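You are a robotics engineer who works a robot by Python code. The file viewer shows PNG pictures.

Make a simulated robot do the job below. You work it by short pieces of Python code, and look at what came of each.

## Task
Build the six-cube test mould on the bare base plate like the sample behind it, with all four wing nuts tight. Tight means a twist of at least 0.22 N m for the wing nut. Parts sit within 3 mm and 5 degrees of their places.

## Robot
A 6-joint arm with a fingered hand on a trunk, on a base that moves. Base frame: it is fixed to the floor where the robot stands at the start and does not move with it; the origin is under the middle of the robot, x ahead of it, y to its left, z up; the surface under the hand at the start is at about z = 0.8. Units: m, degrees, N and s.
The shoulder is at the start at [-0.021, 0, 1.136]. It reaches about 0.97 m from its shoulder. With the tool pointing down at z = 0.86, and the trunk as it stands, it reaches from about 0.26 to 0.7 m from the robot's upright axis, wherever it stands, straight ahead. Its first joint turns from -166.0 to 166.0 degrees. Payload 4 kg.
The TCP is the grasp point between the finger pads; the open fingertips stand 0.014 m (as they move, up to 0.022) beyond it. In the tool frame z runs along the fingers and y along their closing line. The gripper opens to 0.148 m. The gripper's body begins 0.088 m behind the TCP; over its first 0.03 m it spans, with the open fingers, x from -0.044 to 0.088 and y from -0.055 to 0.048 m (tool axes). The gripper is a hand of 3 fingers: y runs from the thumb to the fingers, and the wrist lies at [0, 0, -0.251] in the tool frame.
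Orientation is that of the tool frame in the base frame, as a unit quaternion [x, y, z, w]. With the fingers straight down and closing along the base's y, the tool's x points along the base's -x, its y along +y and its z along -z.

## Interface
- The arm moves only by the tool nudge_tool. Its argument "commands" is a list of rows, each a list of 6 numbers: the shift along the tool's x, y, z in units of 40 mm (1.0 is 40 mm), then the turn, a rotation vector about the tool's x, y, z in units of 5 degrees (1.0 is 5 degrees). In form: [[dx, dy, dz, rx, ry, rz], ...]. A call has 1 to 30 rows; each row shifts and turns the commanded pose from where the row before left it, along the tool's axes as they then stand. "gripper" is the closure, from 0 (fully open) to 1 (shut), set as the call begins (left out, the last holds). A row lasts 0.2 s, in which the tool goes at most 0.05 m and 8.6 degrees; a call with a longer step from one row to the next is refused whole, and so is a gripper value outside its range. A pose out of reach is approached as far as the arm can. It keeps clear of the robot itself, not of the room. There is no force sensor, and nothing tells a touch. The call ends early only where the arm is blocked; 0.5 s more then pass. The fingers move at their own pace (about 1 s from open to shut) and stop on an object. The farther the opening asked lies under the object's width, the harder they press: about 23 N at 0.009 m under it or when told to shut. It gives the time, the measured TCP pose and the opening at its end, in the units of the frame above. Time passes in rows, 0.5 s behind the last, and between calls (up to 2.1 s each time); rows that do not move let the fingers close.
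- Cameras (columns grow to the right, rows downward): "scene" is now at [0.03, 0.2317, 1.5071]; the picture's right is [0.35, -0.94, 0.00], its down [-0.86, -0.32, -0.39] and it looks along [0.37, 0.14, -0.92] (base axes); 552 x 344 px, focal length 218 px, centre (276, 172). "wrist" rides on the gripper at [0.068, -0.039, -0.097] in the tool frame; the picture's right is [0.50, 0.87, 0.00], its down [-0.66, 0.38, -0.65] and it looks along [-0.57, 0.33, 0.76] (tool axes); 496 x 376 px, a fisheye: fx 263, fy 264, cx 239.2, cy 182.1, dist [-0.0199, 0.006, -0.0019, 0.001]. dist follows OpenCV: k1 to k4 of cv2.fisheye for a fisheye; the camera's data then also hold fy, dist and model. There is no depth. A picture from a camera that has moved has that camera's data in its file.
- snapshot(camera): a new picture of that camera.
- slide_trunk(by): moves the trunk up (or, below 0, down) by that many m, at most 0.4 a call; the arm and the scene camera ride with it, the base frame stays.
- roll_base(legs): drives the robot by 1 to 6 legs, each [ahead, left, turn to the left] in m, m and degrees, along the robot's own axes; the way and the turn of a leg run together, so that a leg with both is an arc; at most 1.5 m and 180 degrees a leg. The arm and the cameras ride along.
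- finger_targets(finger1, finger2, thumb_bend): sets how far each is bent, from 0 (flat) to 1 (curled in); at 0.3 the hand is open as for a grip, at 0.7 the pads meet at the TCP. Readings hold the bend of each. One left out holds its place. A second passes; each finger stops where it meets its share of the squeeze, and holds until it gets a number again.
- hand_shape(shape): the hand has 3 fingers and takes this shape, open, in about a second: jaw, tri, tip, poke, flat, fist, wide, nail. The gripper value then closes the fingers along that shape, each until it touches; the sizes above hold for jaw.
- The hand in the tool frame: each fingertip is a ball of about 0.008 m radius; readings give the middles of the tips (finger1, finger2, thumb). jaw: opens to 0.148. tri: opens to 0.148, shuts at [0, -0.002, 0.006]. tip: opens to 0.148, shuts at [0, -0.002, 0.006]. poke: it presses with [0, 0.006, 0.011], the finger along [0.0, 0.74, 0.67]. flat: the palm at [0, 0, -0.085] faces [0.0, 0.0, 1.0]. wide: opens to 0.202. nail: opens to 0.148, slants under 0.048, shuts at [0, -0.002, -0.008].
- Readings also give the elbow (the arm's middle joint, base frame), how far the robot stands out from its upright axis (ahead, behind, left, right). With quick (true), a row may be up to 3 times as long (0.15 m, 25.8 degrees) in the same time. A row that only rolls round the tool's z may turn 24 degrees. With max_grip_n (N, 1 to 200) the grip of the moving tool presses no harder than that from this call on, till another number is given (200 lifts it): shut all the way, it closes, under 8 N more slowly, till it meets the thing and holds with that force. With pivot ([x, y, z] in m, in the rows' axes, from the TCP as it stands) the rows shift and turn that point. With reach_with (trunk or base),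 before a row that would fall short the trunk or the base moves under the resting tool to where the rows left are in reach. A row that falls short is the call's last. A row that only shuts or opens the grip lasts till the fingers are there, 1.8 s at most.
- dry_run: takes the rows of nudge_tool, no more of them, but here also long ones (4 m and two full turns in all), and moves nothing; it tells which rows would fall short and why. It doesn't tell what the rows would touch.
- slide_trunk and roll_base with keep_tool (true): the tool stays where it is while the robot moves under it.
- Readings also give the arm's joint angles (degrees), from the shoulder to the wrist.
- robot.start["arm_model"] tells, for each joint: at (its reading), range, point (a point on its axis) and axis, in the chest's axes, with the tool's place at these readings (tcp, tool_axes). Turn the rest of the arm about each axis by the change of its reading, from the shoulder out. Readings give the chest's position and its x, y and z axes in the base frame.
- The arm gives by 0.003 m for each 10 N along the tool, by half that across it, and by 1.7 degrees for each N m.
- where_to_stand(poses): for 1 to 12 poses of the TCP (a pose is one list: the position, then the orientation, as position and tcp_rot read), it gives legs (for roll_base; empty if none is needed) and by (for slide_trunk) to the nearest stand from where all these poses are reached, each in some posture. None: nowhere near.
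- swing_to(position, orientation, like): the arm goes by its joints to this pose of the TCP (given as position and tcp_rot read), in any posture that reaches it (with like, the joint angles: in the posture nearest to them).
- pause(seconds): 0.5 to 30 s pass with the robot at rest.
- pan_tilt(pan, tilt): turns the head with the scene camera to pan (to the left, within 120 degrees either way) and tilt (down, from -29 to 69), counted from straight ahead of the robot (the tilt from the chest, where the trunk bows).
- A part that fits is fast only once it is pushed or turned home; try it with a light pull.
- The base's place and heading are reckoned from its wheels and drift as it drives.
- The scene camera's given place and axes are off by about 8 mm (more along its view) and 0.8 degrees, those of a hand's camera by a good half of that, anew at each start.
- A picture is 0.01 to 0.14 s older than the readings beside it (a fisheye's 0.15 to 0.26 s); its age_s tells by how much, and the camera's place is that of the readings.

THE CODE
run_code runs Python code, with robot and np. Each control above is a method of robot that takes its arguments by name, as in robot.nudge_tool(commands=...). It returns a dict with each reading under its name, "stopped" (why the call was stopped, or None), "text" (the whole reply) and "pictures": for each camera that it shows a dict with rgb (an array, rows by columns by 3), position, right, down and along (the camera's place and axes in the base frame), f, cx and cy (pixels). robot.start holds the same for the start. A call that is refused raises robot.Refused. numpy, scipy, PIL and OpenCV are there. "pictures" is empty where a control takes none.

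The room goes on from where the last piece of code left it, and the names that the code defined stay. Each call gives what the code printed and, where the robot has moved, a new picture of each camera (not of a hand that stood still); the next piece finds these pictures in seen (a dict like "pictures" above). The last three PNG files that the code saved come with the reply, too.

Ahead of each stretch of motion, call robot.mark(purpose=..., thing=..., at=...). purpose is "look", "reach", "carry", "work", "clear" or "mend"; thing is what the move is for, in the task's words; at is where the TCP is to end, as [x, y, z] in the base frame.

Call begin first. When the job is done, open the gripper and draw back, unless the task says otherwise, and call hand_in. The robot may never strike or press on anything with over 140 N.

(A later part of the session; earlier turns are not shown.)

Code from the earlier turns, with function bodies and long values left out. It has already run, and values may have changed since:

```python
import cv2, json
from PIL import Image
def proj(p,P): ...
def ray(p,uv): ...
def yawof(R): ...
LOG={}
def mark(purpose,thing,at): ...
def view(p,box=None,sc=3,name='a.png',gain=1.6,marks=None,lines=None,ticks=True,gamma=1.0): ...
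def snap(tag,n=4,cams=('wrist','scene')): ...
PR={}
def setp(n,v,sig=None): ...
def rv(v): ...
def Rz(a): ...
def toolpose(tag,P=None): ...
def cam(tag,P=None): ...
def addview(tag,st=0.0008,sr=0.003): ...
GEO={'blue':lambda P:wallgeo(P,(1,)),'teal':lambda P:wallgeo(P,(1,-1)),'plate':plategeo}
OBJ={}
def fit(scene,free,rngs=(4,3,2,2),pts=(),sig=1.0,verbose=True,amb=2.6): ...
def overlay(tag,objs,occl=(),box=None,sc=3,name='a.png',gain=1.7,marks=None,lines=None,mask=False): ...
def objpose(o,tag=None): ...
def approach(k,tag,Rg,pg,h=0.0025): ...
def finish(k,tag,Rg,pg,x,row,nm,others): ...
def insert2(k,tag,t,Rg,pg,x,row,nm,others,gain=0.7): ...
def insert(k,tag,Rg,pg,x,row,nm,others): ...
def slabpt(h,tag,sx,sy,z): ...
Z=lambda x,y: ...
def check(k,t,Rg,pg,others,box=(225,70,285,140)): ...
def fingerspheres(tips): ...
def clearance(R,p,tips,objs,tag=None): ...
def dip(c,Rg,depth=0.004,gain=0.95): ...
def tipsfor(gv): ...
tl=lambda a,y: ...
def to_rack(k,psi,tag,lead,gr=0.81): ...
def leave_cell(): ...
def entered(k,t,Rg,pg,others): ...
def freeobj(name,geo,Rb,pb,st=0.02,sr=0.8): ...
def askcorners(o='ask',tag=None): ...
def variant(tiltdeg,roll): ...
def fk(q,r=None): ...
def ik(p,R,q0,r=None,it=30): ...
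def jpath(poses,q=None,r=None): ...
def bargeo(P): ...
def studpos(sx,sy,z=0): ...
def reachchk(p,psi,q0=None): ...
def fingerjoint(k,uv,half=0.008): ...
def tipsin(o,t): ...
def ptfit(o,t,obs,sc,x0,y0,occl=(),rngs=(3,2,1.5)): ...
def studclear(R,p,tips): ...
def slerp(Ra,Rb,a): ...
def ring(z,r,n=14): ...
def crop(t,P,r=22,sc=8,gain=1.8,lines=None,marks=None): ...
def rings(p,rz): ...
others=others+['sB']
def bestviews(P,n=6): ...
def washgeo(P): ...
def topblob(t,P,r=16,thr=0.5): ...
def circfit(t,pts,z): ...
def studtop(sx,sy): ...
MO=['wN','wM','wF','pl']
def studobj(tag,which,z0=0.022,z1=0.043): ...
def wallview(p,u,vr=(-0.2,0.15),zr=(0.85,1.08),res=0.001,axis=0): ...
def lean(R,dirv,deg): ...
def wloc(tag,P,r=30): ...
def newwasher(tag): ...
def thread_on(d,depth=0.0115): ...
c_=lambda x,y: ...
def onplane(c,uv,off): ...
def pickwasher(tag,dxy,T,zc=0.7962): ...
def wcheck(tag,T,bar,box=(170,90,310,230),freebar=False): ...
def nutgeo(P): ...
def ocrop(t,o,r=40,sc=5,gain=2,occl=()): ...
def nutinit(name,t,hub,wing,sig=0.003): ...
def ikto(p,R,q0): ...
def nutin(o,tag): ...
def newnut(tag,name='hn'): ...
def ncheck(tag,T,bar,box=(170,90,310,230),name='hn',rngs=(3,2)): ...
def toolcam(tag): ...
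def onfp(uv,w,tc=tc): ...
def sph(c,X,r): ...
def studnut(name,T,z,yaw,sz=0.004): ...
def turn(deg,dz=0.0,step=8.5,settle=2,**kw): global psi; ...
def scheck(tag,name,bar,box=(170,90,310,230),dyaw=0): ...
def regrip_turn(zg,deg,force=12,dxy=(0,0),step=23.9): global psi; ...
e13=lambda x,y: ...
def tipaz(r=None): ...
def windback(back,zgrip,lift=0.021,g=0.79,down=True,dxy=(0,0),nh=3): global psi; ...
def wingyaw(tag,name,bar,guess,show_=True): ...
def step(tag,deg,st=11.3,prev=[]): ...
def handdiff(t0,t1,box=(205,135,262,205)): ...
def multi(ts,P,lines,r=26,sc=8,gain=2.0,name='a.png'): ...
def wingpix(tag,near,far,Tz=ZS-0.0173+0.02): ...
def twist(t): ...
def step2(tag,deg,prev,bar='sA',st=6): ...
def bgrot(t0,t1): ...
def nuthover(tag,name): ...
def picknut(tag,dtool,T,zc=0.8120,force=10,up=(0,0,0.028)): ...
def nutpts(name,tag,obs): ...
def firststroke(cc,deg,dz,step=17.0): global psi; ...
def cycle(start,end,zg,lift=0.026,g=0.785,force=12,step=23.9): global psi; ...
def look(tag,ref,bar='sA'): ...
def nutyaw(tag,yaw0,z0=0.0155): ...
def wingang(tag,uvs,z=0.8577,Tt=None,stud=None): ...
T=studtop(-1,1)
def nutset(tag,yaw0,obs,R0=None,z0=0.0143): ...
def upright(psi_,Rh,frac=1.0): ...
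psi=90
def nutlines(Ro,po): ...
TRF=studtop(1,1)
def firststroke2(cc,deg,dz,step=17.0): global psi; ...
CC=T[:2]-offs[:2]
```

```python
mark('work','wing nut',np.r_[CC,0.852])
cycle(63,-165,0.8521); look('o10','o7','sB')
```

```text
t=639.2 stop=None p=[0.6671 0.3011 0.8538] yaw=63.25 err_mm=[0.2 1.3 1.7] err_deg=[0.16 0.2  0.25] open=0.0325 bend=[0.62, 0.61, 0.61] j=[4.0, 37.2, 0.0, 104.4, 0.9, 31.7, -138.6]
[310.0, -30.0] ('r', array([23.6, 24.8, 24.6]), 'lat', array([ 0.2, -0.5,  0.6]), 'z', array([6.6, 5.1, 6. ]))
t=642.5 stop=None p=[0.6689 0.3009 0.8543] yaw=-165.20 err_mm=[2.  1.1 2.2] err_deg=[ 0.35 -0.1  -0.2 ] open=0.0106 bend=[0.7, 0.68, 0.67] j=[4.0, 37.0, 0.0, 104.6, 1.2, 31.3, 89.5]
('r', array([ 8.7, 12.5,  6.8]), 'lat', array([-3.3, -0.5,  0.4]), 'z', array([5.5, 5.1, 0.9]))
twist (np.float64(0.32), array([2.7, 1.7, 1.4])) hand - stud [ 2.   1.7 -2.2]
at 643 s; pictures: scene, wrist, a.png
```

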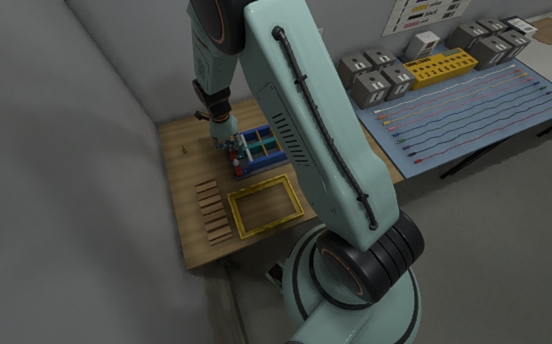

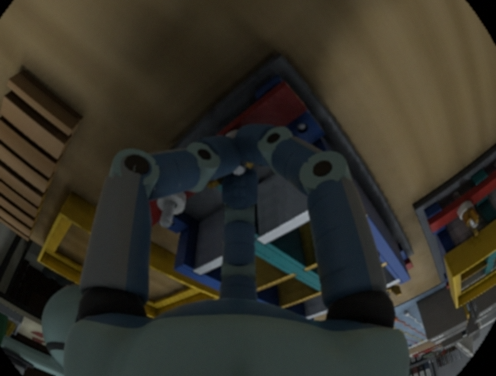

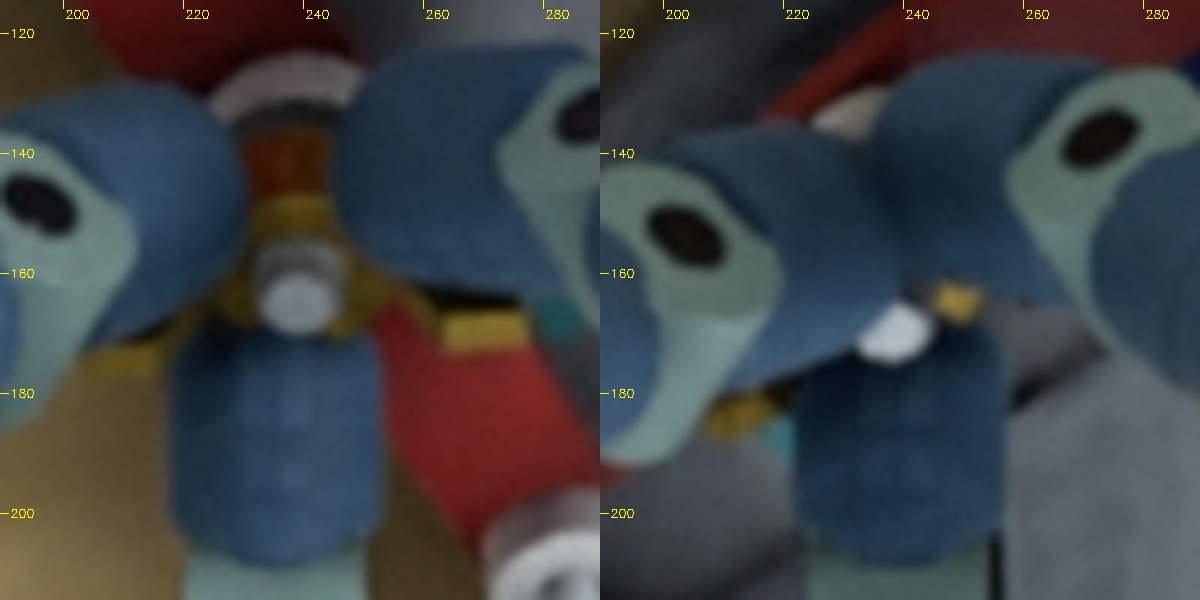

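```python
step2('o11',24,'o10',bar='sB',st=8); print(psi)
```

```text
t=643.7 stop=None p=[0.6687 0.3005 0.8543] yaw=171.06 err_mm=[1.8 0.7 2.2] err_deg=[0.   0.   0.06] open=0.0107 bend=[0.7, 0.68, 0.67] j=[3.9, 37.0, 0.0, 104.6, 0.8, 31.4, 113.7]
[[0.0102, -0.0014, 0.0062], [-0.0093, 0.0087, 0.0052], [0.0004, -0.0068, 0.0009]]
('r', array([10.3, 12.7,  6.8]), 'lat', array([-6.3, -2.9,  0.4]), 'z', array([6.2, 5.2, 0.9]))
twist (np.float64(0.13), array([2.2, 1.2, 2.5]))
-189
at 644 s; pictures: scene, wrist, a.png
```

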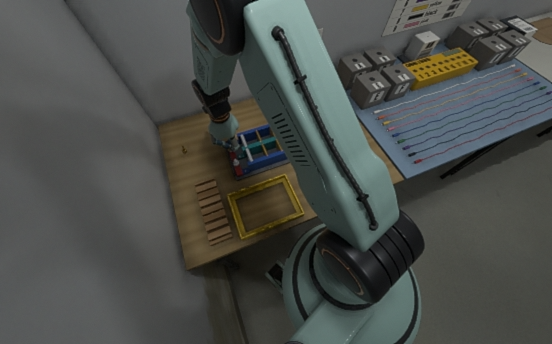

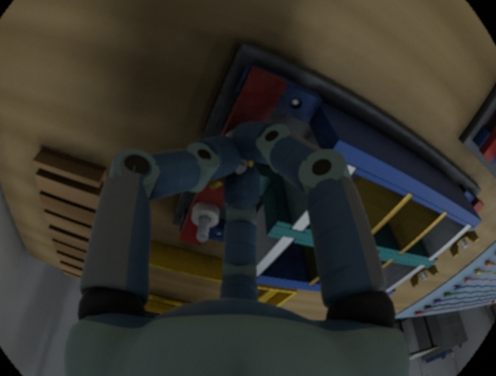

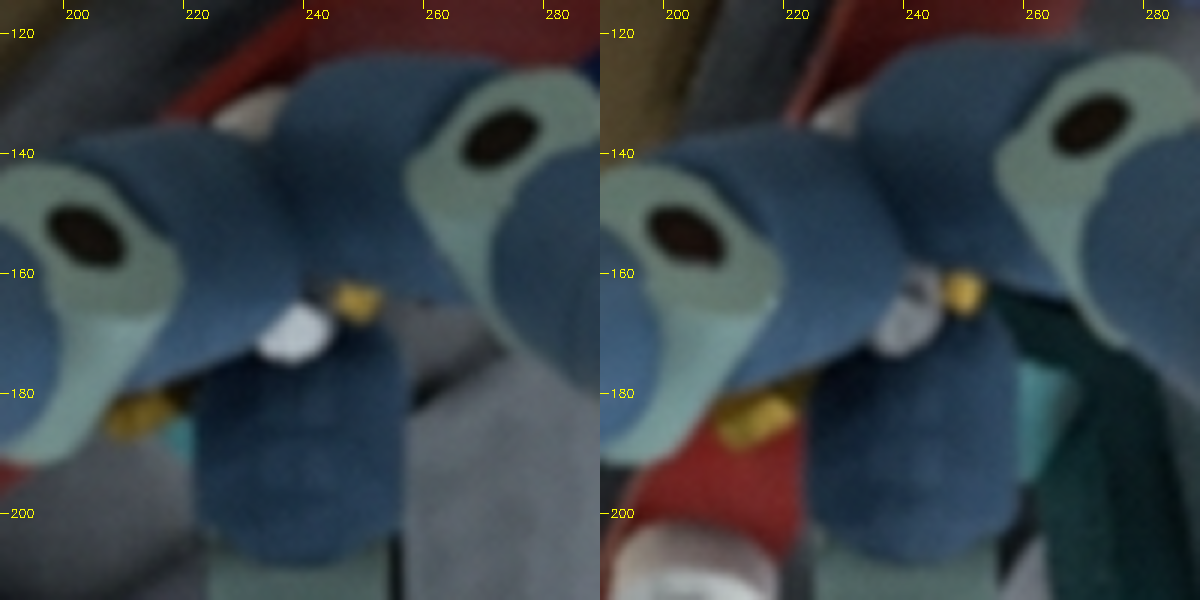

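```python
w=wingang('o11',(215.5,185),stud=(239,169)); print(w)
W=w[0]; st=(W-4+108+30)%60-30-108; print(st)
mark('work','wing nut',np.r_[CC,0.8505])
st=float(np.round(st)); cycle(st,st-24,0.8504,step=8); look('o12','m22','sB')
```

```text
(np.float64(147.7), np.float64(15.8), array([-0.2, -0.5,  0. ]))
-96.30000000000001
t=647.3 stop=None p=[0.6652 0.2997 0.8504] yaw=-95.96 err_mm=[-1.7 -0.1  0. ] err_deg=[ 0.16 -0.03  0.04] open=0.0335 bend=[0.62, 0.61, 0.61] j=[4.0, 37.2, 0.0, 105.0, 1.1, 30.8, 20.5]
[150.0, -190.0] ('r', array([22.5, 24.6, 24. ]), 'lat', array([-0.7,  0.4,  0. ]), 'z', array([5.1, 6.6, 5.7]))
t=649.5 stop=None p=[0.6659 0.2997 0.8529] yaw=-119.53 err_mm=[-1.1 -0.2  2.5] err_deg=[-0.06 -0.15  0.47] open=0.0132 bend=[0.69, 0.7, 0.66] j=[4.0, 37.1, 0.0, 104.8, 0.7, 31.1, 44.2]
('r', array([11.6, 10.5, 11.9]), 'lat', array([-2.1, -1.4,  0.1]), 'z', array([5.1, 4.5, 3.8]))
twist (np.float64(0.69), array([-0.1,  0.2,  1.5])) hand - stud [-0.8  0.2 -3.8]
at 650 s; pictures: scene, wrist, a.png
```

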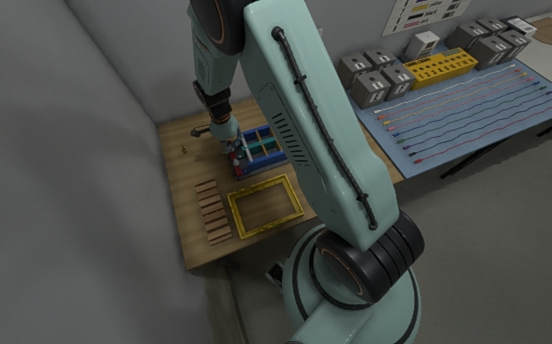

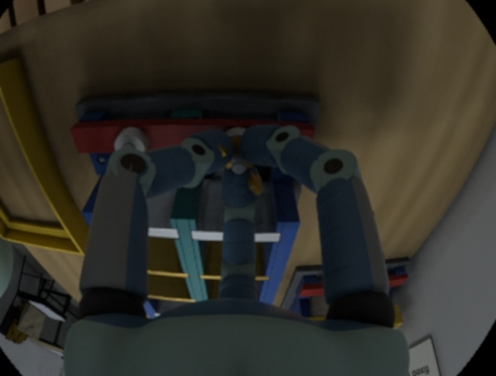

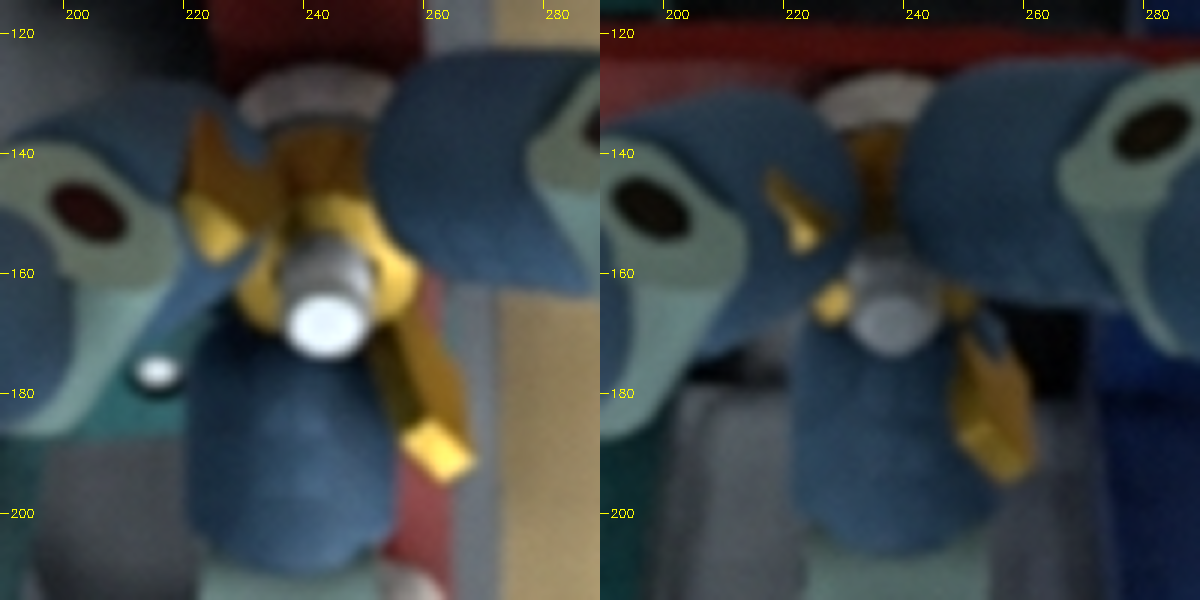

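```python
print(wingang('o12',(255.5,190),stud=(238.5,168.5)))
step2('o13',15,'o12',bar='sB',st=5); print(psi)
```

```text
(np.float64(-54.4), np.float64(16.0), array([-0.1,  0.6,  0. ]))
t=650.6 stop=None p=[0.6657 0.3002 0.8528] yaw=-134.41 err_mm=[-1.2  0.4  2.4] err_deg=[0.11 0.03 0.59] open=0.0132 bend=[0.69, 0.69, 0.66] j=[4.0, 37.2, 0.0, 104.7, 1.2, 31.3, 58.7]
[[0.0102, 0.005, 0.0049], [-0.0087, 0.0057, 0.0047], [0.0001, -0.0113, 0.004]]
('r', array([11.4, 10.4, 11.3]), 'lat', array([-0.8, -0.6,  0.1]), 'z', array([4.9, 4.7, 4. ]))
twist (np.float64(0.79), array([0.1, 0.7, 1.5]))
-135.0
at 651 s; pictures: scene, wrist, a.png
```

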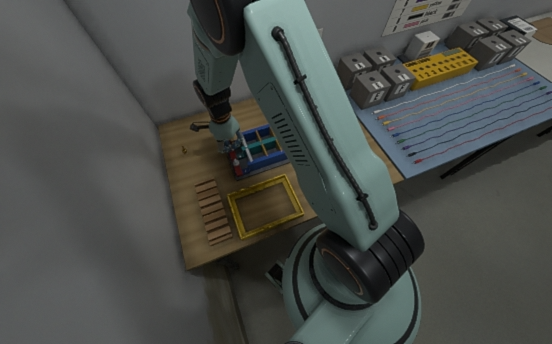

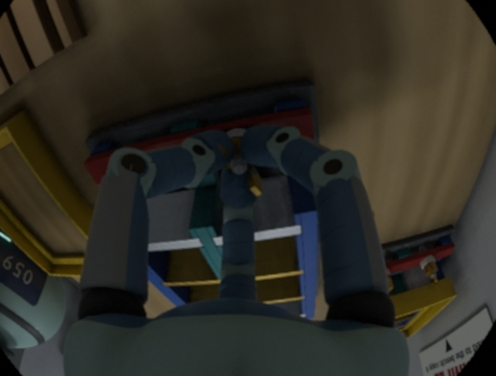

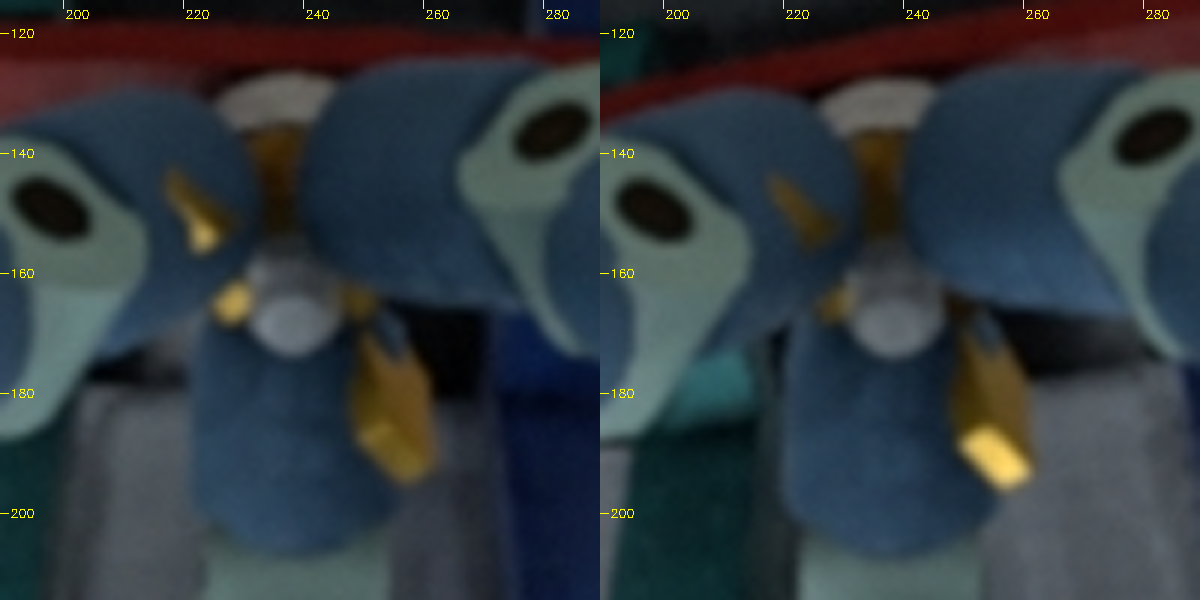

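```python
print(wingang('o13',(255.3,191),stud=(238.5,169)))
step2('o14',15,'o13',bar='sB',st=5); print(psi)
```

```text
(np.float64(-70.2), np.float64(16.2), array([0. , 0.5, 0. ]))
t=651.7 stop=None p=[0.6655 0.2975 0.8529] yaw=-149.49 err_mm=[-1.4 -2.3  2.5] err_deg=[-0.09 -0.13  0.51] open=0.0124 bend=[0.69, 0.7, 0.66] j=[4.0, 37.1, 0.0, 105.0, 0.6, 30.8, 74.4]
[[0.0083, 0.0076, 0.0054], [-0.0082, 0.0036, 0.0036], [-0.0001, -0.0108, 0.0034]]
('r', array([11.3,  9. , 10.8]), 'lat', array([ 2.4,  1. , -0.1]), 'z', array([5.4, 3.6, 3.4]))
twist (np.float64(1.04), array([-0.5, -0.3,  1.3]))
-150.0
at 652 s; pictures: scene, wrist, a.png
```

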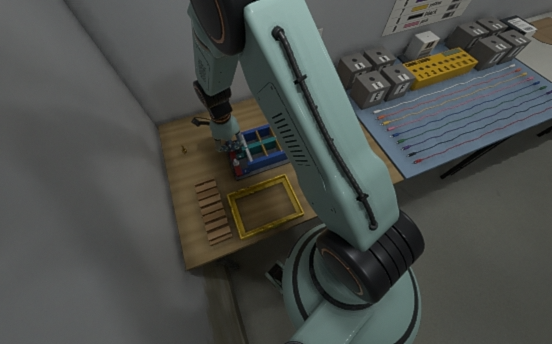

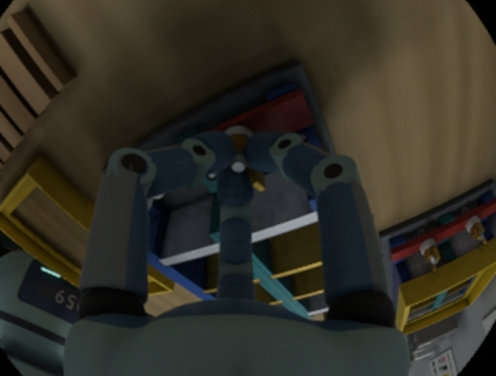

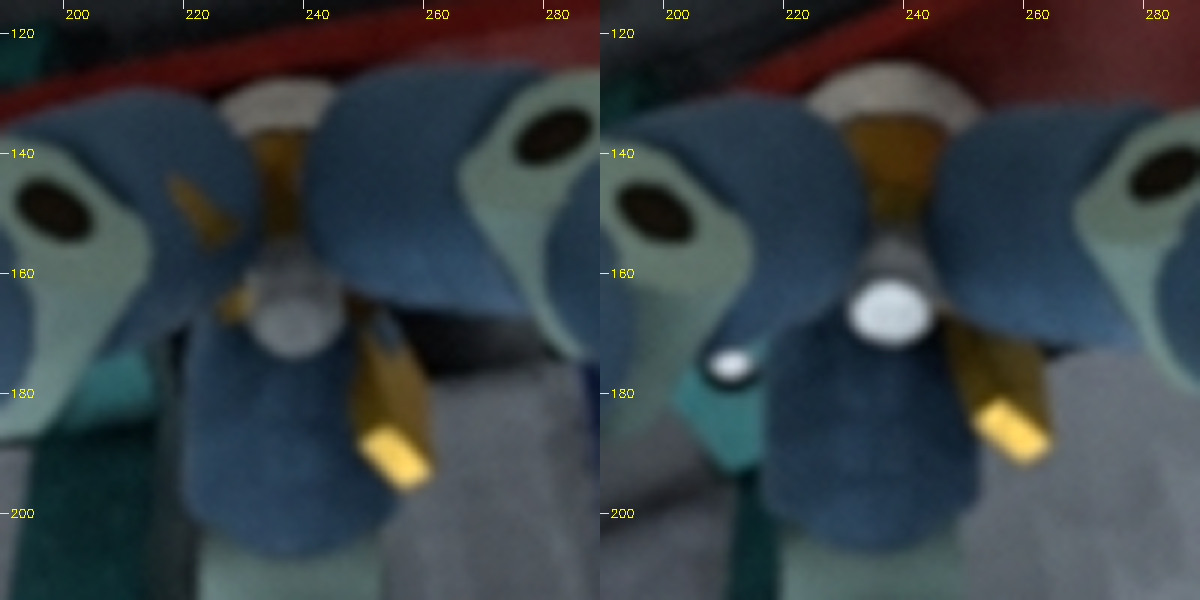

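```python
print(wingang('o14',(258.2,186.2),stud=(237.8,166.7)))
step2('o15',12,'o14',bar='sB',st=6); print(psi)
```

```text
(np.float64(-75.6), np.float64(15.7), array([-0.1,  0.9,  0. ]))
t=652.7 stop=None p=[0.6625 0.2984 0.8539] yaw=-161.53 err_mm=[-4.4 -1.4  3.5] err_deg=[-0.11 -0.01  0.47] open=0.0108 bend=[0.68, 0.71, 0.67] j=[3.9, 37.0, 0.0, 105.1, 0.7, 31.1, 86.4]
[[0.0104, 0.007, 0.0058], [-0.0077, 0.0022, 0.0043], [0.0002, -0.0086, 0.003]]
('r', array([12.5,  8. ,  8.6]), 'lat', array([0.9, 1.9, 0.2]), 'z', array([5.8, 4.3, 3. ]))
twist (np.float64(0.49), array([-2. ,  0.1,  1.9]))
-162.0
at 653 s; pictures: scene, wrist, a.png
```

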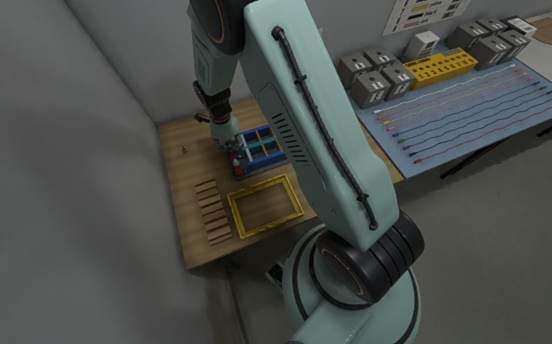

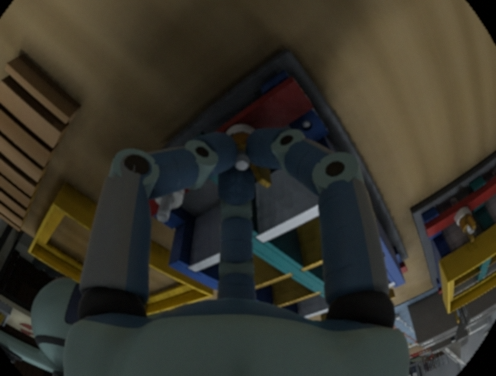

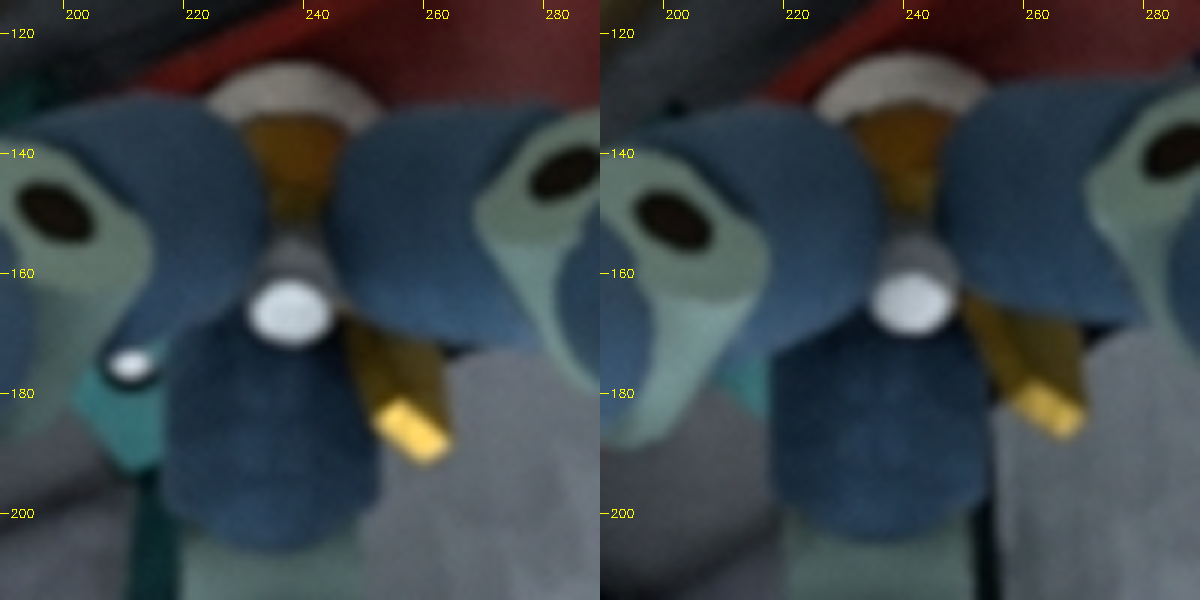

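```python
print(wingang('o15',(264,182.5),stud=(241.7,165)))
step2('o16',12,'o15',bar='sB',st=6); print(psi)
```

```text
(np.float64(-81.7), np.float64(15.5), array([0.5, 0.3, 0. ]))
t=653.8 stop=None p=[0.6623 0.2999 0.8528] yaw=-173.50 err_mm=[-4.6  0.1  2.4] err_deg=[-0.33  0.25  0.5 ] open=0.0103 bend=[0.67, 0.71, 0.67] j=[3.8, 37.0, 0.0, 104.9, 0.4, 31.5, 98.7]
[[0.0117, 0.0054, 0.0058], [-0.0077, 0.0022, 0.0043], [0.0002, -0.0086, 0.003]]
('r', array([12.9,  8. ,  8.6]), 'lat', array([-1.2,  1.9,  0.2]), 'z', array([5.8, 4.3, 3. ]))
twist (np.float64(0.49), array([-2.8, -0.1,  2.4]))
-174.0
at 654 s; pictures: scene, wrist, a.png
```

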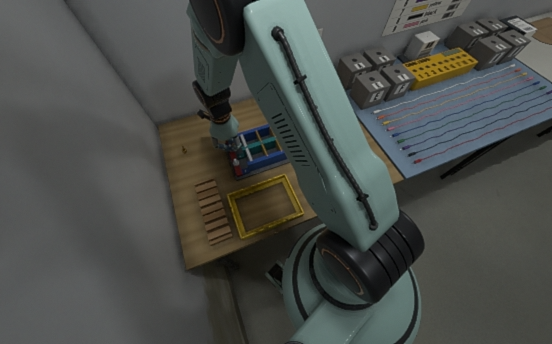

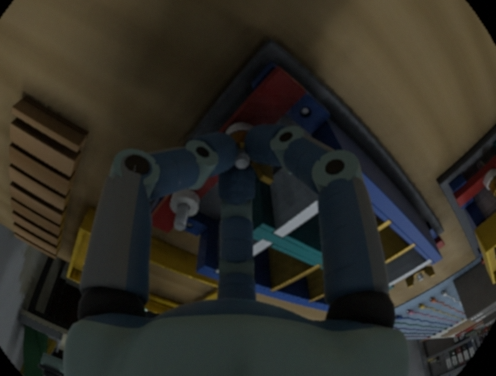

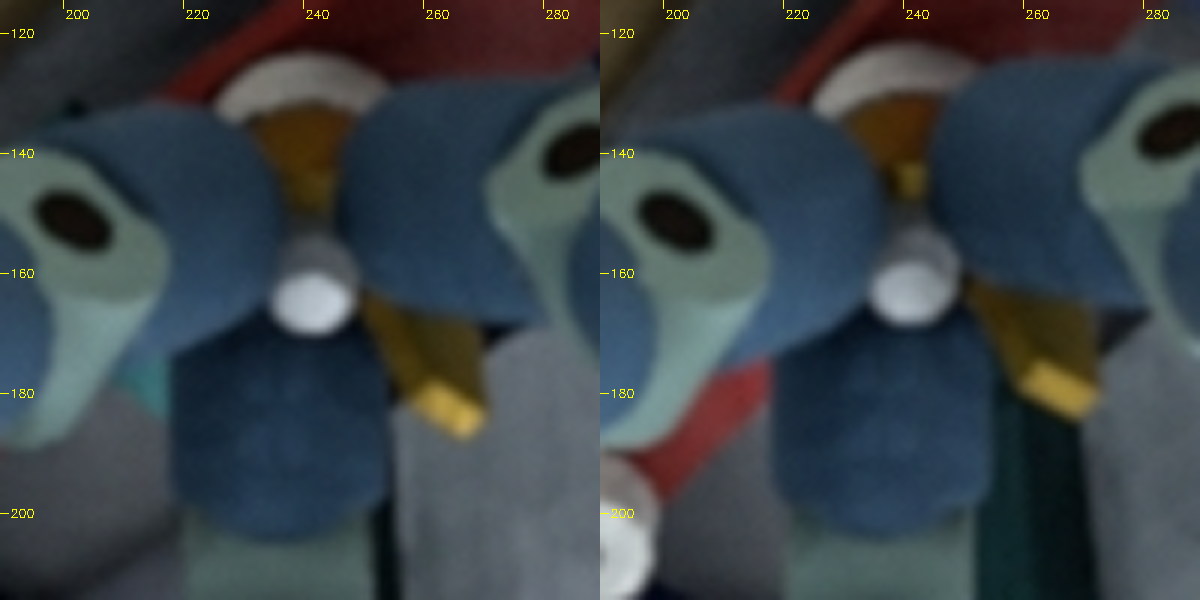

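```python
print(wingang('o16',(265.7,179.3),stud=(241.7,163.2)))
print(MO,others,[k for k in OBJ])
print(robot.start['arm_model'])
```

```text
(np.float64(-88.9), np.float64(15.5), array([ 0.3, -0.1,  0. ]))
['wN', 'wM', 'wF', 'pl'] ['wN', 'wM', 'wF', 'sN0', 'sN1', 'sN2', 'sN3', 'sF1', 'sF0', 'sF3', 'sF2', 'sA', 'sB'] ['bR', 'tl', 'pl', 'bR2', 'bR3', 'bR4', 'bR5', 'hb1', 'bR6', 'wN', 'sp', 'sN', 'tl2', 'ht', 'wM', 'r1', 'r2', 'r3', 'r4', 'r5', 'r6', 'r7', 'r8', 'h8', 'sN0', 'h7', 'sN1', 'h6', 'sN2', 'h5', 'sN3', 'hb2', 'wF', 'h1', 'sF1', 'h2', 'sF0', 'h3', 'sF3', 'h4', 'sF2', 'barB', 'hA', 'pA', 'sA', 'pB', 'hB', 'sB', 'hw', 'st_A23', 'st_A24', 'st_B11', 'st_w3', 'st_B5', 'st_B7', 'N3', 'N1', 'N2', 'hn', 's1', 'N4']
{'at': [22.91, 1.42, 0.0, 100.49, 2.85, 71.7, -113.65], 'range': [[-164.0, 164.0], [-84.0, 118.0], [0.0, 0.0], [2.0, 147.0], [-164.0, 164.0], [-115.0, 115.0], [-172.0, 172.0]], 'point': [[0.03, 0.0, -0.1675], [0.03, 0.0, 0.0], [0.0326, -0.0011, 0.1123], [0.0736, -0.0184, 0.3733], [0.1805, -0.0636, 0.3877], [0.3923, -0.1531, 0.3392], [0.4008, -0.1531, 0.2697]], 'axis': [[0.0, 0.0, -1.0], [0.3892, 0.9211, 0.0], [0.0, 0.0, 0.0], [0.3892, 0.9211, 0.0], [0.9013, -0.3808, -0.2064], [0.3982, 0.916, 0.0487], [0.1211, 0.0001, -0.9926]], 'slides': [False, False, False, False, False, False, False], 'tcp': [0.4226, -0.1531, 0.0904], 'tool_axes': [[-0.9926, -0.0001, -0.1211], [-0.0001, 1.0, 0.0001], [0.1211, 0.0001, -0.9926]]}
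at 654 s; pictures: none, as the robot has not moved
```

```python
from scipy.ndimage import gaussian_filter, map_coordinates, binary_erosion, binary_dilation, maximum_filter, minimum_filter
def depthmap(tag):
    c=cam(tag); yy,xx=np.mgrid[:376,:496]; d=ray(c,np.stack([xx,yy],-1).astype(float)); o=c['position']; t=np.full(xx.shape,np.inf); kind=np.zeros(xx.shape,int)
    def plane(ax,val,ok,k):
        with np.errstate(all='ignore'):
            s=(val-o[ax])/d[...,ax]; X=o+d*s[...,None]; m=(s>0)&(s<t)&ok(X)
        t[m]=s[m]; kind[m]=k
    plane(2,0.8,lambda X:(X[...,0]<0.92)&(X[...,0]>0.33)&(X[...,1]<0.543)&(X[...,1]>-0.9),1)
    plane(0,0.925,lambda X:X[...,2]>0.8,2); plane(1,0.55,lambda X:X[...,2]>0,2); plane(2,0.0,lambda X:X[...,0]<0.9,3)
    def box(Ro,po,b,k):
        oo=Ro.T@(o-po); dd=d@Ro
        with np.errstate(all='ignore'):
            t1=(b[0::2]-oo)/dd; t2=(b[1::2]-oo)/dd
        tn=np.minimum(t1,t2).max(-1); tf=np.maximum(t1,t2).min(-1); m=(tn<tf)&(tn>0)&(tn<t); t[m]=tn[m]; kind[m]=k
    for ob in others+['pl']:
        Ro,po=objpose(ob,tag)
        for b in GEO[OBJ[ob][0]](PR)[1]: box(Ro,po,np.array(b),4)
    I=np.eye(3); Z=np.zeros(3)
    box(I,Z,np.array([0.73,0.92,-0.22,0.12,0.8,0.885]),9); box(I,Z,np.array([0.335,0.52,0.14,0.53,0.8,0.835]),9); box(I,Z,np.array([0.33,0.62,0.37,0.52,0.8,0.84]),9)
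    box(I,Z,np.array([-0.2,0.45,-0.15,0.5,0.0,0.79]),9); box(I,Z,np.array([0.0,0.38,0.0,0.4,0.79,1.4]),9); box(I,Z,np.array([0.3,0.92,-1.5,-0.24,0.79,0.95]),9)
    return t,kind,d,o
def handmask():
    m=np.zeros((376,496),np.uint8)
    cv2.fillPoly(m,[np.array([(55,376),(68,290),(72,150),(110,128),(165,105),(215,105),(240,112),(265,105),(330,108),(392,142),(405,290),(420,376)])],1)
    hole=np.zeros_like(m)
    cv2.fillPoly(hole,[np.array([(165,290),(165,212),(208,205),(212,285)]),np.array([(268,285),(272,205),(310,205),(318,290)])],1)
    yy,xx=np.mgrid[:376,:496]
    return ((m>0)&(hole==0))|(np.hypot(xx-239,yy-182)>268)
def align(t0,t1,showit=False,kinds=(1,2,4)):
    t,kind,d,o=depthmap(t0); ok=np.isin(kind,kinds)&~handmask()
    tt=minimum_filter(np.where(np.isfinite(t),t,9),3); ok=binary_erosion(ok,iterations=2)
    def prep(tag,s):
        a=np.log(LOG[tag]['wrist']['rgb'].astype(float)+6); return np.stack([gaussian_filter(a[...,i],s)-gaussian_filter(a[...,i],4*s) for i in range(3)],-1)
    c=cam(t0); ctr=toolpose(t0)[1]; v=np.zeros(6)
    for s in (3,1.8,1.0):
        A=prep(t0,s); B=prep(t1,s); g=np.hypot(*np.gradient(A.mean(2))); sel=ok&(g>np.percentile(g[ok],55))
        X=o+d[sel]*tt[sel][:,None]; a=A[sel]
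        def uvf(v): return proj(c,(X-ctr-v[3:]*1e-3)@rv(np.radians(v[:3]))+ctr)
        Gy,Gx=np.gradient(B,axis=(0,1))
        for it in range(10):
            uv=uvf(v); sm=lambda I:np.stack([map_coordinates(I[...,i],[uv[:,1],uv[:,0]],order=1,mode='nearest') for i in range(3)],-1)
            r=sm(B)-a; gx,gy=sm(Gx),sm(Gy); Ju=np.stack([(uvf(v+np.eye(6)[j]*0.01)-uv)/0.01 for j in range(6)],-1)
            J=(gx[...,None]*Ju[:,None,0]+gy[...,None]*Ju[:,None,1]).reshape(-1,6); r=r.ravel(); sg=1.5*np.median(np.abs(r))*1.48; w=1/(1+(r/sg)**2)
            v-=np.linalg.solve(J.T@(J*w[:,None]),J.T@(w*r))
    if showit:
        im=np.clip(LOG[t0]['wrist']['rgb']*2,0,255).astype(np.uint8); im[~ok]//=4; return v.round(2),im
    return v.round(2)
res=[]
for a_,b_ in [('m28','m27'),('n45','n44'),('m16','m17'),('m16','m18'),('m16','m19'),('m16','m24'),('o6','o7'),('o6','o8'),('o6','o9')]:
    v,im=align(a_,b_,True); res.append(im); print(a_,b_,v,'back',align(b_,a_),'cmd diff',((LOG[b_]['cp']-LOG[a_]['cp'])*1000).round(1))
Image.fromarray(np.hstack([res[0],res[2],res[6]])).save('a.png')
```

```text
m28 m27 [-0.13 -0.05  0.71  1.77  4.74 -0.95] back [ 0.12  0.06 -0.7  -1.77 -4.67  0.92] cmd diff [0. 0. 0.]
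n45 n44 [-0.1   0.01  0.37  1.22  1.79 -0.66] back [ 0.09  0.   -0.37 -1.22 -1.79  0.69] cmd diff [0. 0. 0.]
m16 m17 [ 0.01  0.33  1.22 -1.08  2.97 -1.94] back [-0.01 -0.33 -1.21  1.07 -2.97  1.96] cmd diff [ 0.   0.  -0.1]
m16 m18 [ 0.18  0.04  0.3   1.84  2.62 -2.27] back [-0.18 -0.04 -0.3  -1.85 -2.6   2.28] cmd diff [ 0.   0.  -1.3]
m16 m19 [ 0.02  0.26  0.83  0.27  0.65 -3.73] back [-0.02 -0.25 -0.83 -0.29 -0.63  3.73] cmd diff [ 0.   0.  -2.6]
m16 m24 [-0.13  0.01  0.82  0.26  5.71 -4.91] back [ 0.13 -0.03 -0.83 -0.28 -5.72  4.93] cmd diff [ 0.   0.  -3.8]
o6 o7 [-0.02 -0.18 -0.8   1.66  0.05 -2.83] back [ 0.01  0.17  0.81 -1.67 -0.05  2.85] cmd diff [ 0.   0.  -2.5]
o6 o8 [-0.19 -0.02  0.15  0.13 -1.84 -4.18] back [ 0.18  0.02 -0.15 -0.08  1.82  4.17] cmd diff [ 0.   0.  -3.5]
o6 o9 [-0.04 -0.28 -0.78  1.12  1.12 -5.1 ] back [ 0.04  0.28  0.79 -1.11 -1.12  5.12] cmd diff [ 0.   0.  -3.9]
at 654 s; pictures: a.png
```

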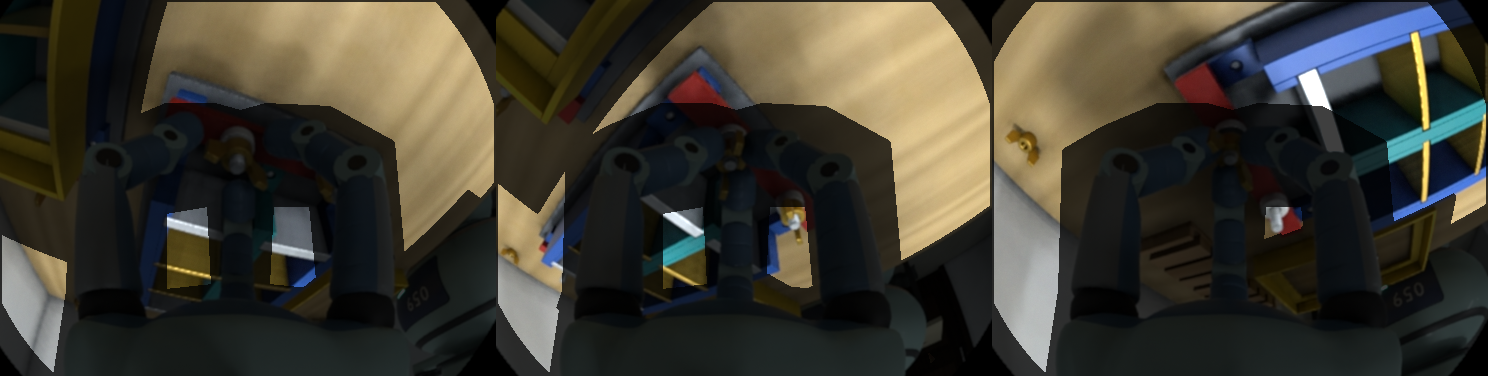

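```python
def step3(tag,deg,prev,bar='sB',st=7):
    turn(deg,step=st,settle=4); print(tipaz()); snap(tag)
    Image.fromarray(np.hstack([view(cam(t),box=(190,115,290,215),sc=6,gain=2.4,name=None) for t in [prev,tag]])).save('a.png')
    addview(tag,st=0.0015,sr=0.008); fit({tag:(MO+[bar],others)},[tag+'_'],verbose=0); print('twist',twist(tag),'dJ',dJ(tag),psi)
def dJ(tag):
    r=LOG[tag]['r']; q0=np.array(r['joint angles'],float); Rs,ps_=toolpose(tag)
    qa,_=ik(LOG[tag]['cp'],LOG[tag]['cR'],q0,r); qb,_=ik(ps_,Rs,q0,r); return (qb-qa).round(2)[[0,1,3,4,5,6]]
for t in ['n39','n40','n41','n42','n43','n44','n45','m21','m22','m23','m24','m25','m26','m27','m28','o3','o4','o5','o11','o12','o13','o14','o15','o16']: print(t,twist(t),dJ(t))
step3('o17',14,'o16')
```

```text
n39 (np.float64(0.27), array([-0. , -0.1,  1.2])) [ 0.04 -0.2   0.09  0.09  0.02 -0.38]
n40 (np.float64(0.16), array([0.3, 0.9, 1.6])) [-0.08 -0.2  -0.04 -0.03  0.31 -0.03]
n41 (np.float64(0.48), array([1.4, 1.8, 1.3])) [-0.19 -0.12 -0.17  0.15  0.34 -0.41]
n42 (np.float64(0.61), array([1.4, 1.9, 1.6])) [-0.21 -0.16 -0.18  0.09  0.39 -0.45]
n43 (np.float64(0.75), array([1.9, 1.6, 1.6])) [-0.2  -0.08 -0.38 -0.02  0.62 -0.5 ]
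n44 (np.float64(0.51), array([2.3, 1.3, 2. ])) [-0.31 -0.22 -0.15 -0.45  0.14  0.24]
n45 (np.float64(0.11), array([ 1. , -0.3,  2.7])) [-0.02 -0.36 -0.02 -0.3   0.19  0.21]
m21 (np.float64(0.6), array([-1.2,  2.6,  0.4])) [-0.27 -0.19  0.27 -0.16  0.04 -0.2 ]
m22 (np.float64(0.49), array([-0.3,  3.4,  0.4])) [-0.59 -0.08 -0.03 -1.04  0.34  0.99]
m23 (np.float64(1.0), array([0. , 4.3, 0.7])) [-0.52 -0.1  -0.06 -0.41  0.44 -0.12]
m24 (np.float64(0.88), array([0.6, 3.8, 1.1])) [-0.6  -0.18  0.04 -0.79  0.16  0.4 ]
m25 (np.float64(1.12), array([1.4, 4.8, 0.5])) [-0.69  0.13 -0.56 -0.78  0.92  0.26]
m26 (np.float64(1.17), array([1.7, 4.1, 0.7])) [-0.67  0.15 -0.63 -0.99  0.95  0.37]
m27 (np.float64(1.0), array([2. , 4.6, 0.7])) [-0.7   0.04 -0.4  -0.8   0.57  0.41]
m28 (np.float64(0.5), array([ 0.4, -0.1,  1.9])) [-0.23 -0.01 -0.53 -1.18  0.96  0.78]
o3 (np.float64(0.29), array([ 0.8, -0.3,  1.1])) [ 0.04  0.07 -0.41 -0.05  0.61 -0.29]
o4 (np.float64(0.32), array([1. , 0.2, 1.5])) [-0.05  0.1  -0.59 -0.31  0.88  0.01]
o5 (np.float64(0.31), array([0.4, 0.1, 1.4])) [ 0.    0.01 -0.38 -0.09  0.69 -0.2 ]
o11 (np.float64(0.13), array([2.2, 1.2, 2.5])) [-0.24 -0.17 -0.27 -0.76  0.2   0.75]
o12 (np.float64(0.69), array([-0.1,  0.2,  1.5])) [-0.25 -0.22  0.12 -0.93  0.01  0.35]
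o13 (np.float64(0.79), array([0.1, 0.7, 1.5])) [-0.15 -0.18  0.03 -0.33  0.08 -0.35]
o14 (np.float64(1.04), array([-0.5, -0.3,  1.3])) [-0.12 -0.14 -0.03 -0.58  0.34 -0.43]
o15 (np.float64(0.49), array([-2. ,  0.1,  1.9])) [-0.25 -0.19 -0.04 -0.74  0.75  0.39]
o16 (np.float64(0.49), array([-2.8, -0.1,  2.4])) [-0.26 -0.44  0.37 -0.76  0.33  0.42]
t=655.1 stop=None p=[0.6603 0.299  0.8535] yaw=173.24 err_mm=[-6.6 -0.8  3.1] err_deg=[-0.15 -0.21  1.24] open=0.0096 bend=[0.66, 0.72, 0.67] j=[3.7, 36.7, 0.0, 105.8, 0.3, 30.6, 112.1]
[[0.0154, 0.0027, 0.006], [-0.0034, 0.0032, 0.0032], [0.0006, -0.0103, 0.0035]]
('r', array([15.6,  4.7, 10.3]), 'lat', array([-5.4, -1.1,  0.6]), 'z', array([6. , 3.2, 3.5]))
twist (np.float64(1.17), array([-5.3, -0.2,  3.3])) dJ [-0.3  -0.98  1.41 -0.69 -0.69 -0.29] -188.0
at 655 s; pictures: scene, wrist, a.png
```

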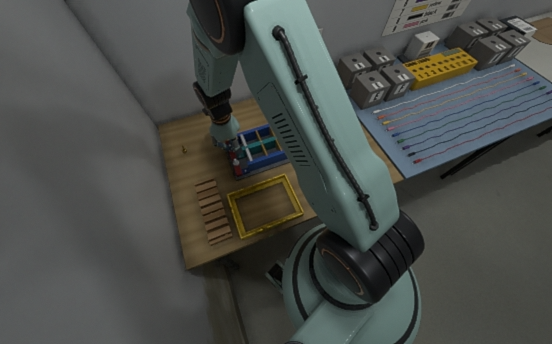

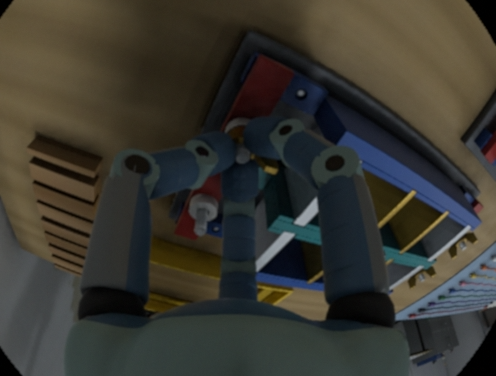

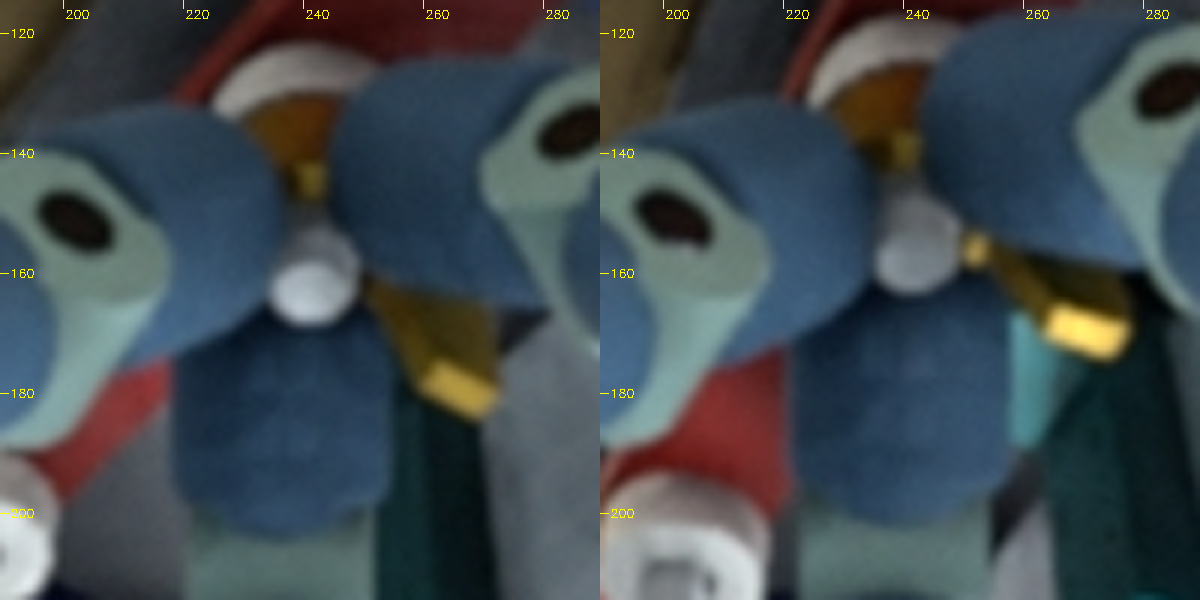

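```python
print(wingang('o17',(270.5,169.5),stud=(241.7,158.5)))
print('nut2 final',wingang('m28',(260,185.3),stud=(236.5,168)),wingang('m28',(211,157.5),stud=(236.5,168)))
tags=[t for t in LOG if t[0] in 'nm' and t[1:].isdigit()]
for t in tags:
    try: print(t,round(yawof(LOG[t]['cR']),1),LOG[t]['cp'].round(4),end=' | ')
    except Exception as e: pass
```

```text
(np.float64(-86.8), np.float64(15.7), array([-0.3, -0.3,  0. ]))
nut2 final (np.float64(161.5), np.float64(16.0), array([  -4.9, -272. ,    0. ])) (np.float64(-12.8), np.float64(14.8), array([  -4.9, -272. ,    0. ]))
m1 -90.0 [0.41   0.4252 0.8821] | m2 -90.0 [0.4087 0.4244 0.8528] | m3 -1.6 [0.6658 0.2544 0.9142] | m4 0.0 [0.6662 0.2533 0.9077] | m5 0.0 [0.6658 0.2541 0.8994] | n1 -90.0 [0.4379 0.4252 0.8821] | n2 -90.1 [0.436  0.4258 0.8532] | n3 -1.6 [0.6626 0.0856 0.9143] | n4 -1.0 [0.6602 0.0843 0.9074] | n5 -1.0 [0.6601 0.0844 0.8997] | n11 -148.0 [0.4552 0.0227 0.826 ] | n12 -148.0 [0.4581 0.0223 0.825 ] | n13 46.0 [0.5932 0.0307 0.8564] | n14 46.0 [0.5935 0.0301 0.8494] | n15 46.0 [0.5944 0.0294 0.8494] | n16 46.0 [0.5944 0.0294 0.8464] | n17 46.0 [0.5944 0.0294 0.8464] | n18 45.0 [0.5944 0.0294 0.874 ] | n19 45.0 [0.5952 0.0295 0.8555] | n20 -75.0 [0.5952 0.0295 0.8543] | n21 80.0 [0.5952 0.0295 0.8543] | n22 20.0 [0.5952 0.0295 0.8773] | n23 109.0 [0.5952 0.0295 0.856 ] | n24 -131.0 [0.5952 0.0295 0.852 ] | n25 169.0 [0.5952 0.0295 0.852 ] | n26 109.0 [0.5952 0.0295 0.852 ] | n27 2.0 [0.5952 0.0295 0.8515] | n28 -8.0 [0.5952 0.0295 0.8515] | n29 -53.0 [0.5952 0.0295 0.8515] | n30 -103.0 [0.5952 0.0295 0.8515] | n31 -163.0 [0.5952 0.0295 0.8515] | n32 153.0 [0.5952 0.0295 0.8515] | n33 109.0 [0.5952 0.0295 0.8515] | n34 5.5 [0.5952 0.0295 0.8755] | n35 -124.5 [0.5952 0.0295 0.8515] | n36 -166.5 [0.5952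 0.0295 0.8515] | n37 151.5 [0.5952 0.0295 0.8515] | n38 109.5 [0.5952 0.0295 0.8515] | n39 19.5 [0.5952 0.0295 0.8512] | n40 7.5 [0.5952 0.0295 0.8512] | n41 -17.5 [0.5952 0.0295 0.8512] | n42 -29.5 [0.5952 0.0295 0.8512] | n43 -41.5 [0.5952 0.0295 0.8512] | n44 -53.5 [0.5952 0.0295 0.8512] | n45 -53.5 [0.5952 0.0295 0.8512] | m11 29.6 [0.7941 0.384  0.84  ] | m12 29.6 [0.796  0.3836 0.84  ] | m13 50.0 [0.6584 0.0282 0.8703] | m14 50.0 [0.6598 0.0273 0.8673] | m15 50.0 [0.6598 0.0271 0.8613] | m16 109.0 [0.662  0.0279 0.8543] | m17 109.0 [0.662  0.0279 0.8542] | m18 109.0 [0.662  0.0279 0.853 ] | m19 109.0 [0.662  0.0279 0.8517] | m20 -150.0 [0.662  0.0279 0.8505] | m21 165.0 [0.662  0.0279 0.8505] | m22 143.0 [0.662  0.0279 0.8505] | m23 119.0 [0.662  0.0279 0.8505] | m24 109.0 [0.662  0.0279 0.8505] | m25 99.0 [0.662  0.0279 0.8505] | m26 89.0 [0.662  0.0279 0.8505] | m27 80.0 [0.662  0.0279 0.8505] | m28 80.0 [0.662  0.0279 0.8505] |
at 655 s; pictures: none, as the robot has not moved
```

```python
def nutonstud(tag,Tt,yaw0,depth,name='ns'):
    setp(name+'_u',Tt[0],0.001); setp(name+'_v',Tt[1],0.001); setp(name+'_z',Tt[2]-depth,0.001); setp(name+'_a',np.radians(yaw0),0.15)
    OBJ[name]=('nut',lambda P,tag:(Rz(P[name+'_a']),np.array([P[name+'_u'],P[name+'_v'],P[name+'_z']])))
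    fit({tag:([name],[])},[name+'_'],rngs=(3,2,1.5),amb=1.5,verbose=0)
    print(tag,'yaw %.1f'%np.degrees(PR[name+'_a']),((objpose(name,tag)[1]-Tt)*1000).round(1))
    overlay(tag,[name],box=(195,115,285,205),sc=4,gain=2.4,name='tmp_.png'); return np.array(Image.open('tmp_.png'))[...,:3]
TRN=studtop(1,-1)
ims=[nutonstud('m28',TRF,166,0.018),nutonstud('m15',TRF,65,0.006),nutonstud('n45',TRN,-21,0.018),nutonstud('n19',TRN,47,0.012),nutonstud('n18',TRN,47,0.011),nutonstud('o5',T,-26,0.008)]
Image.fromarray(np.vstack([np.hstack(ims[:3]),np.hstack(ims[3:])])).save('a.png')
```

```text
m28 yaw 163.7 [  0.1   0.7 -17.5]
m15 yaw 64.4 [ 0.7 -0.3 -6.1]
n45 yaw -19.4 [  0.8   0.4 -17.5]
n19 yaw 45.2 [  0.7   0.3 -11.7]
n18 yaw 45.6 [  0.5  -0.2 -11.1]
o5 yaw -25.6 [-0.2 -0.1 -7.9]
at 655 s; pictures: tmp_.png, a.png
```

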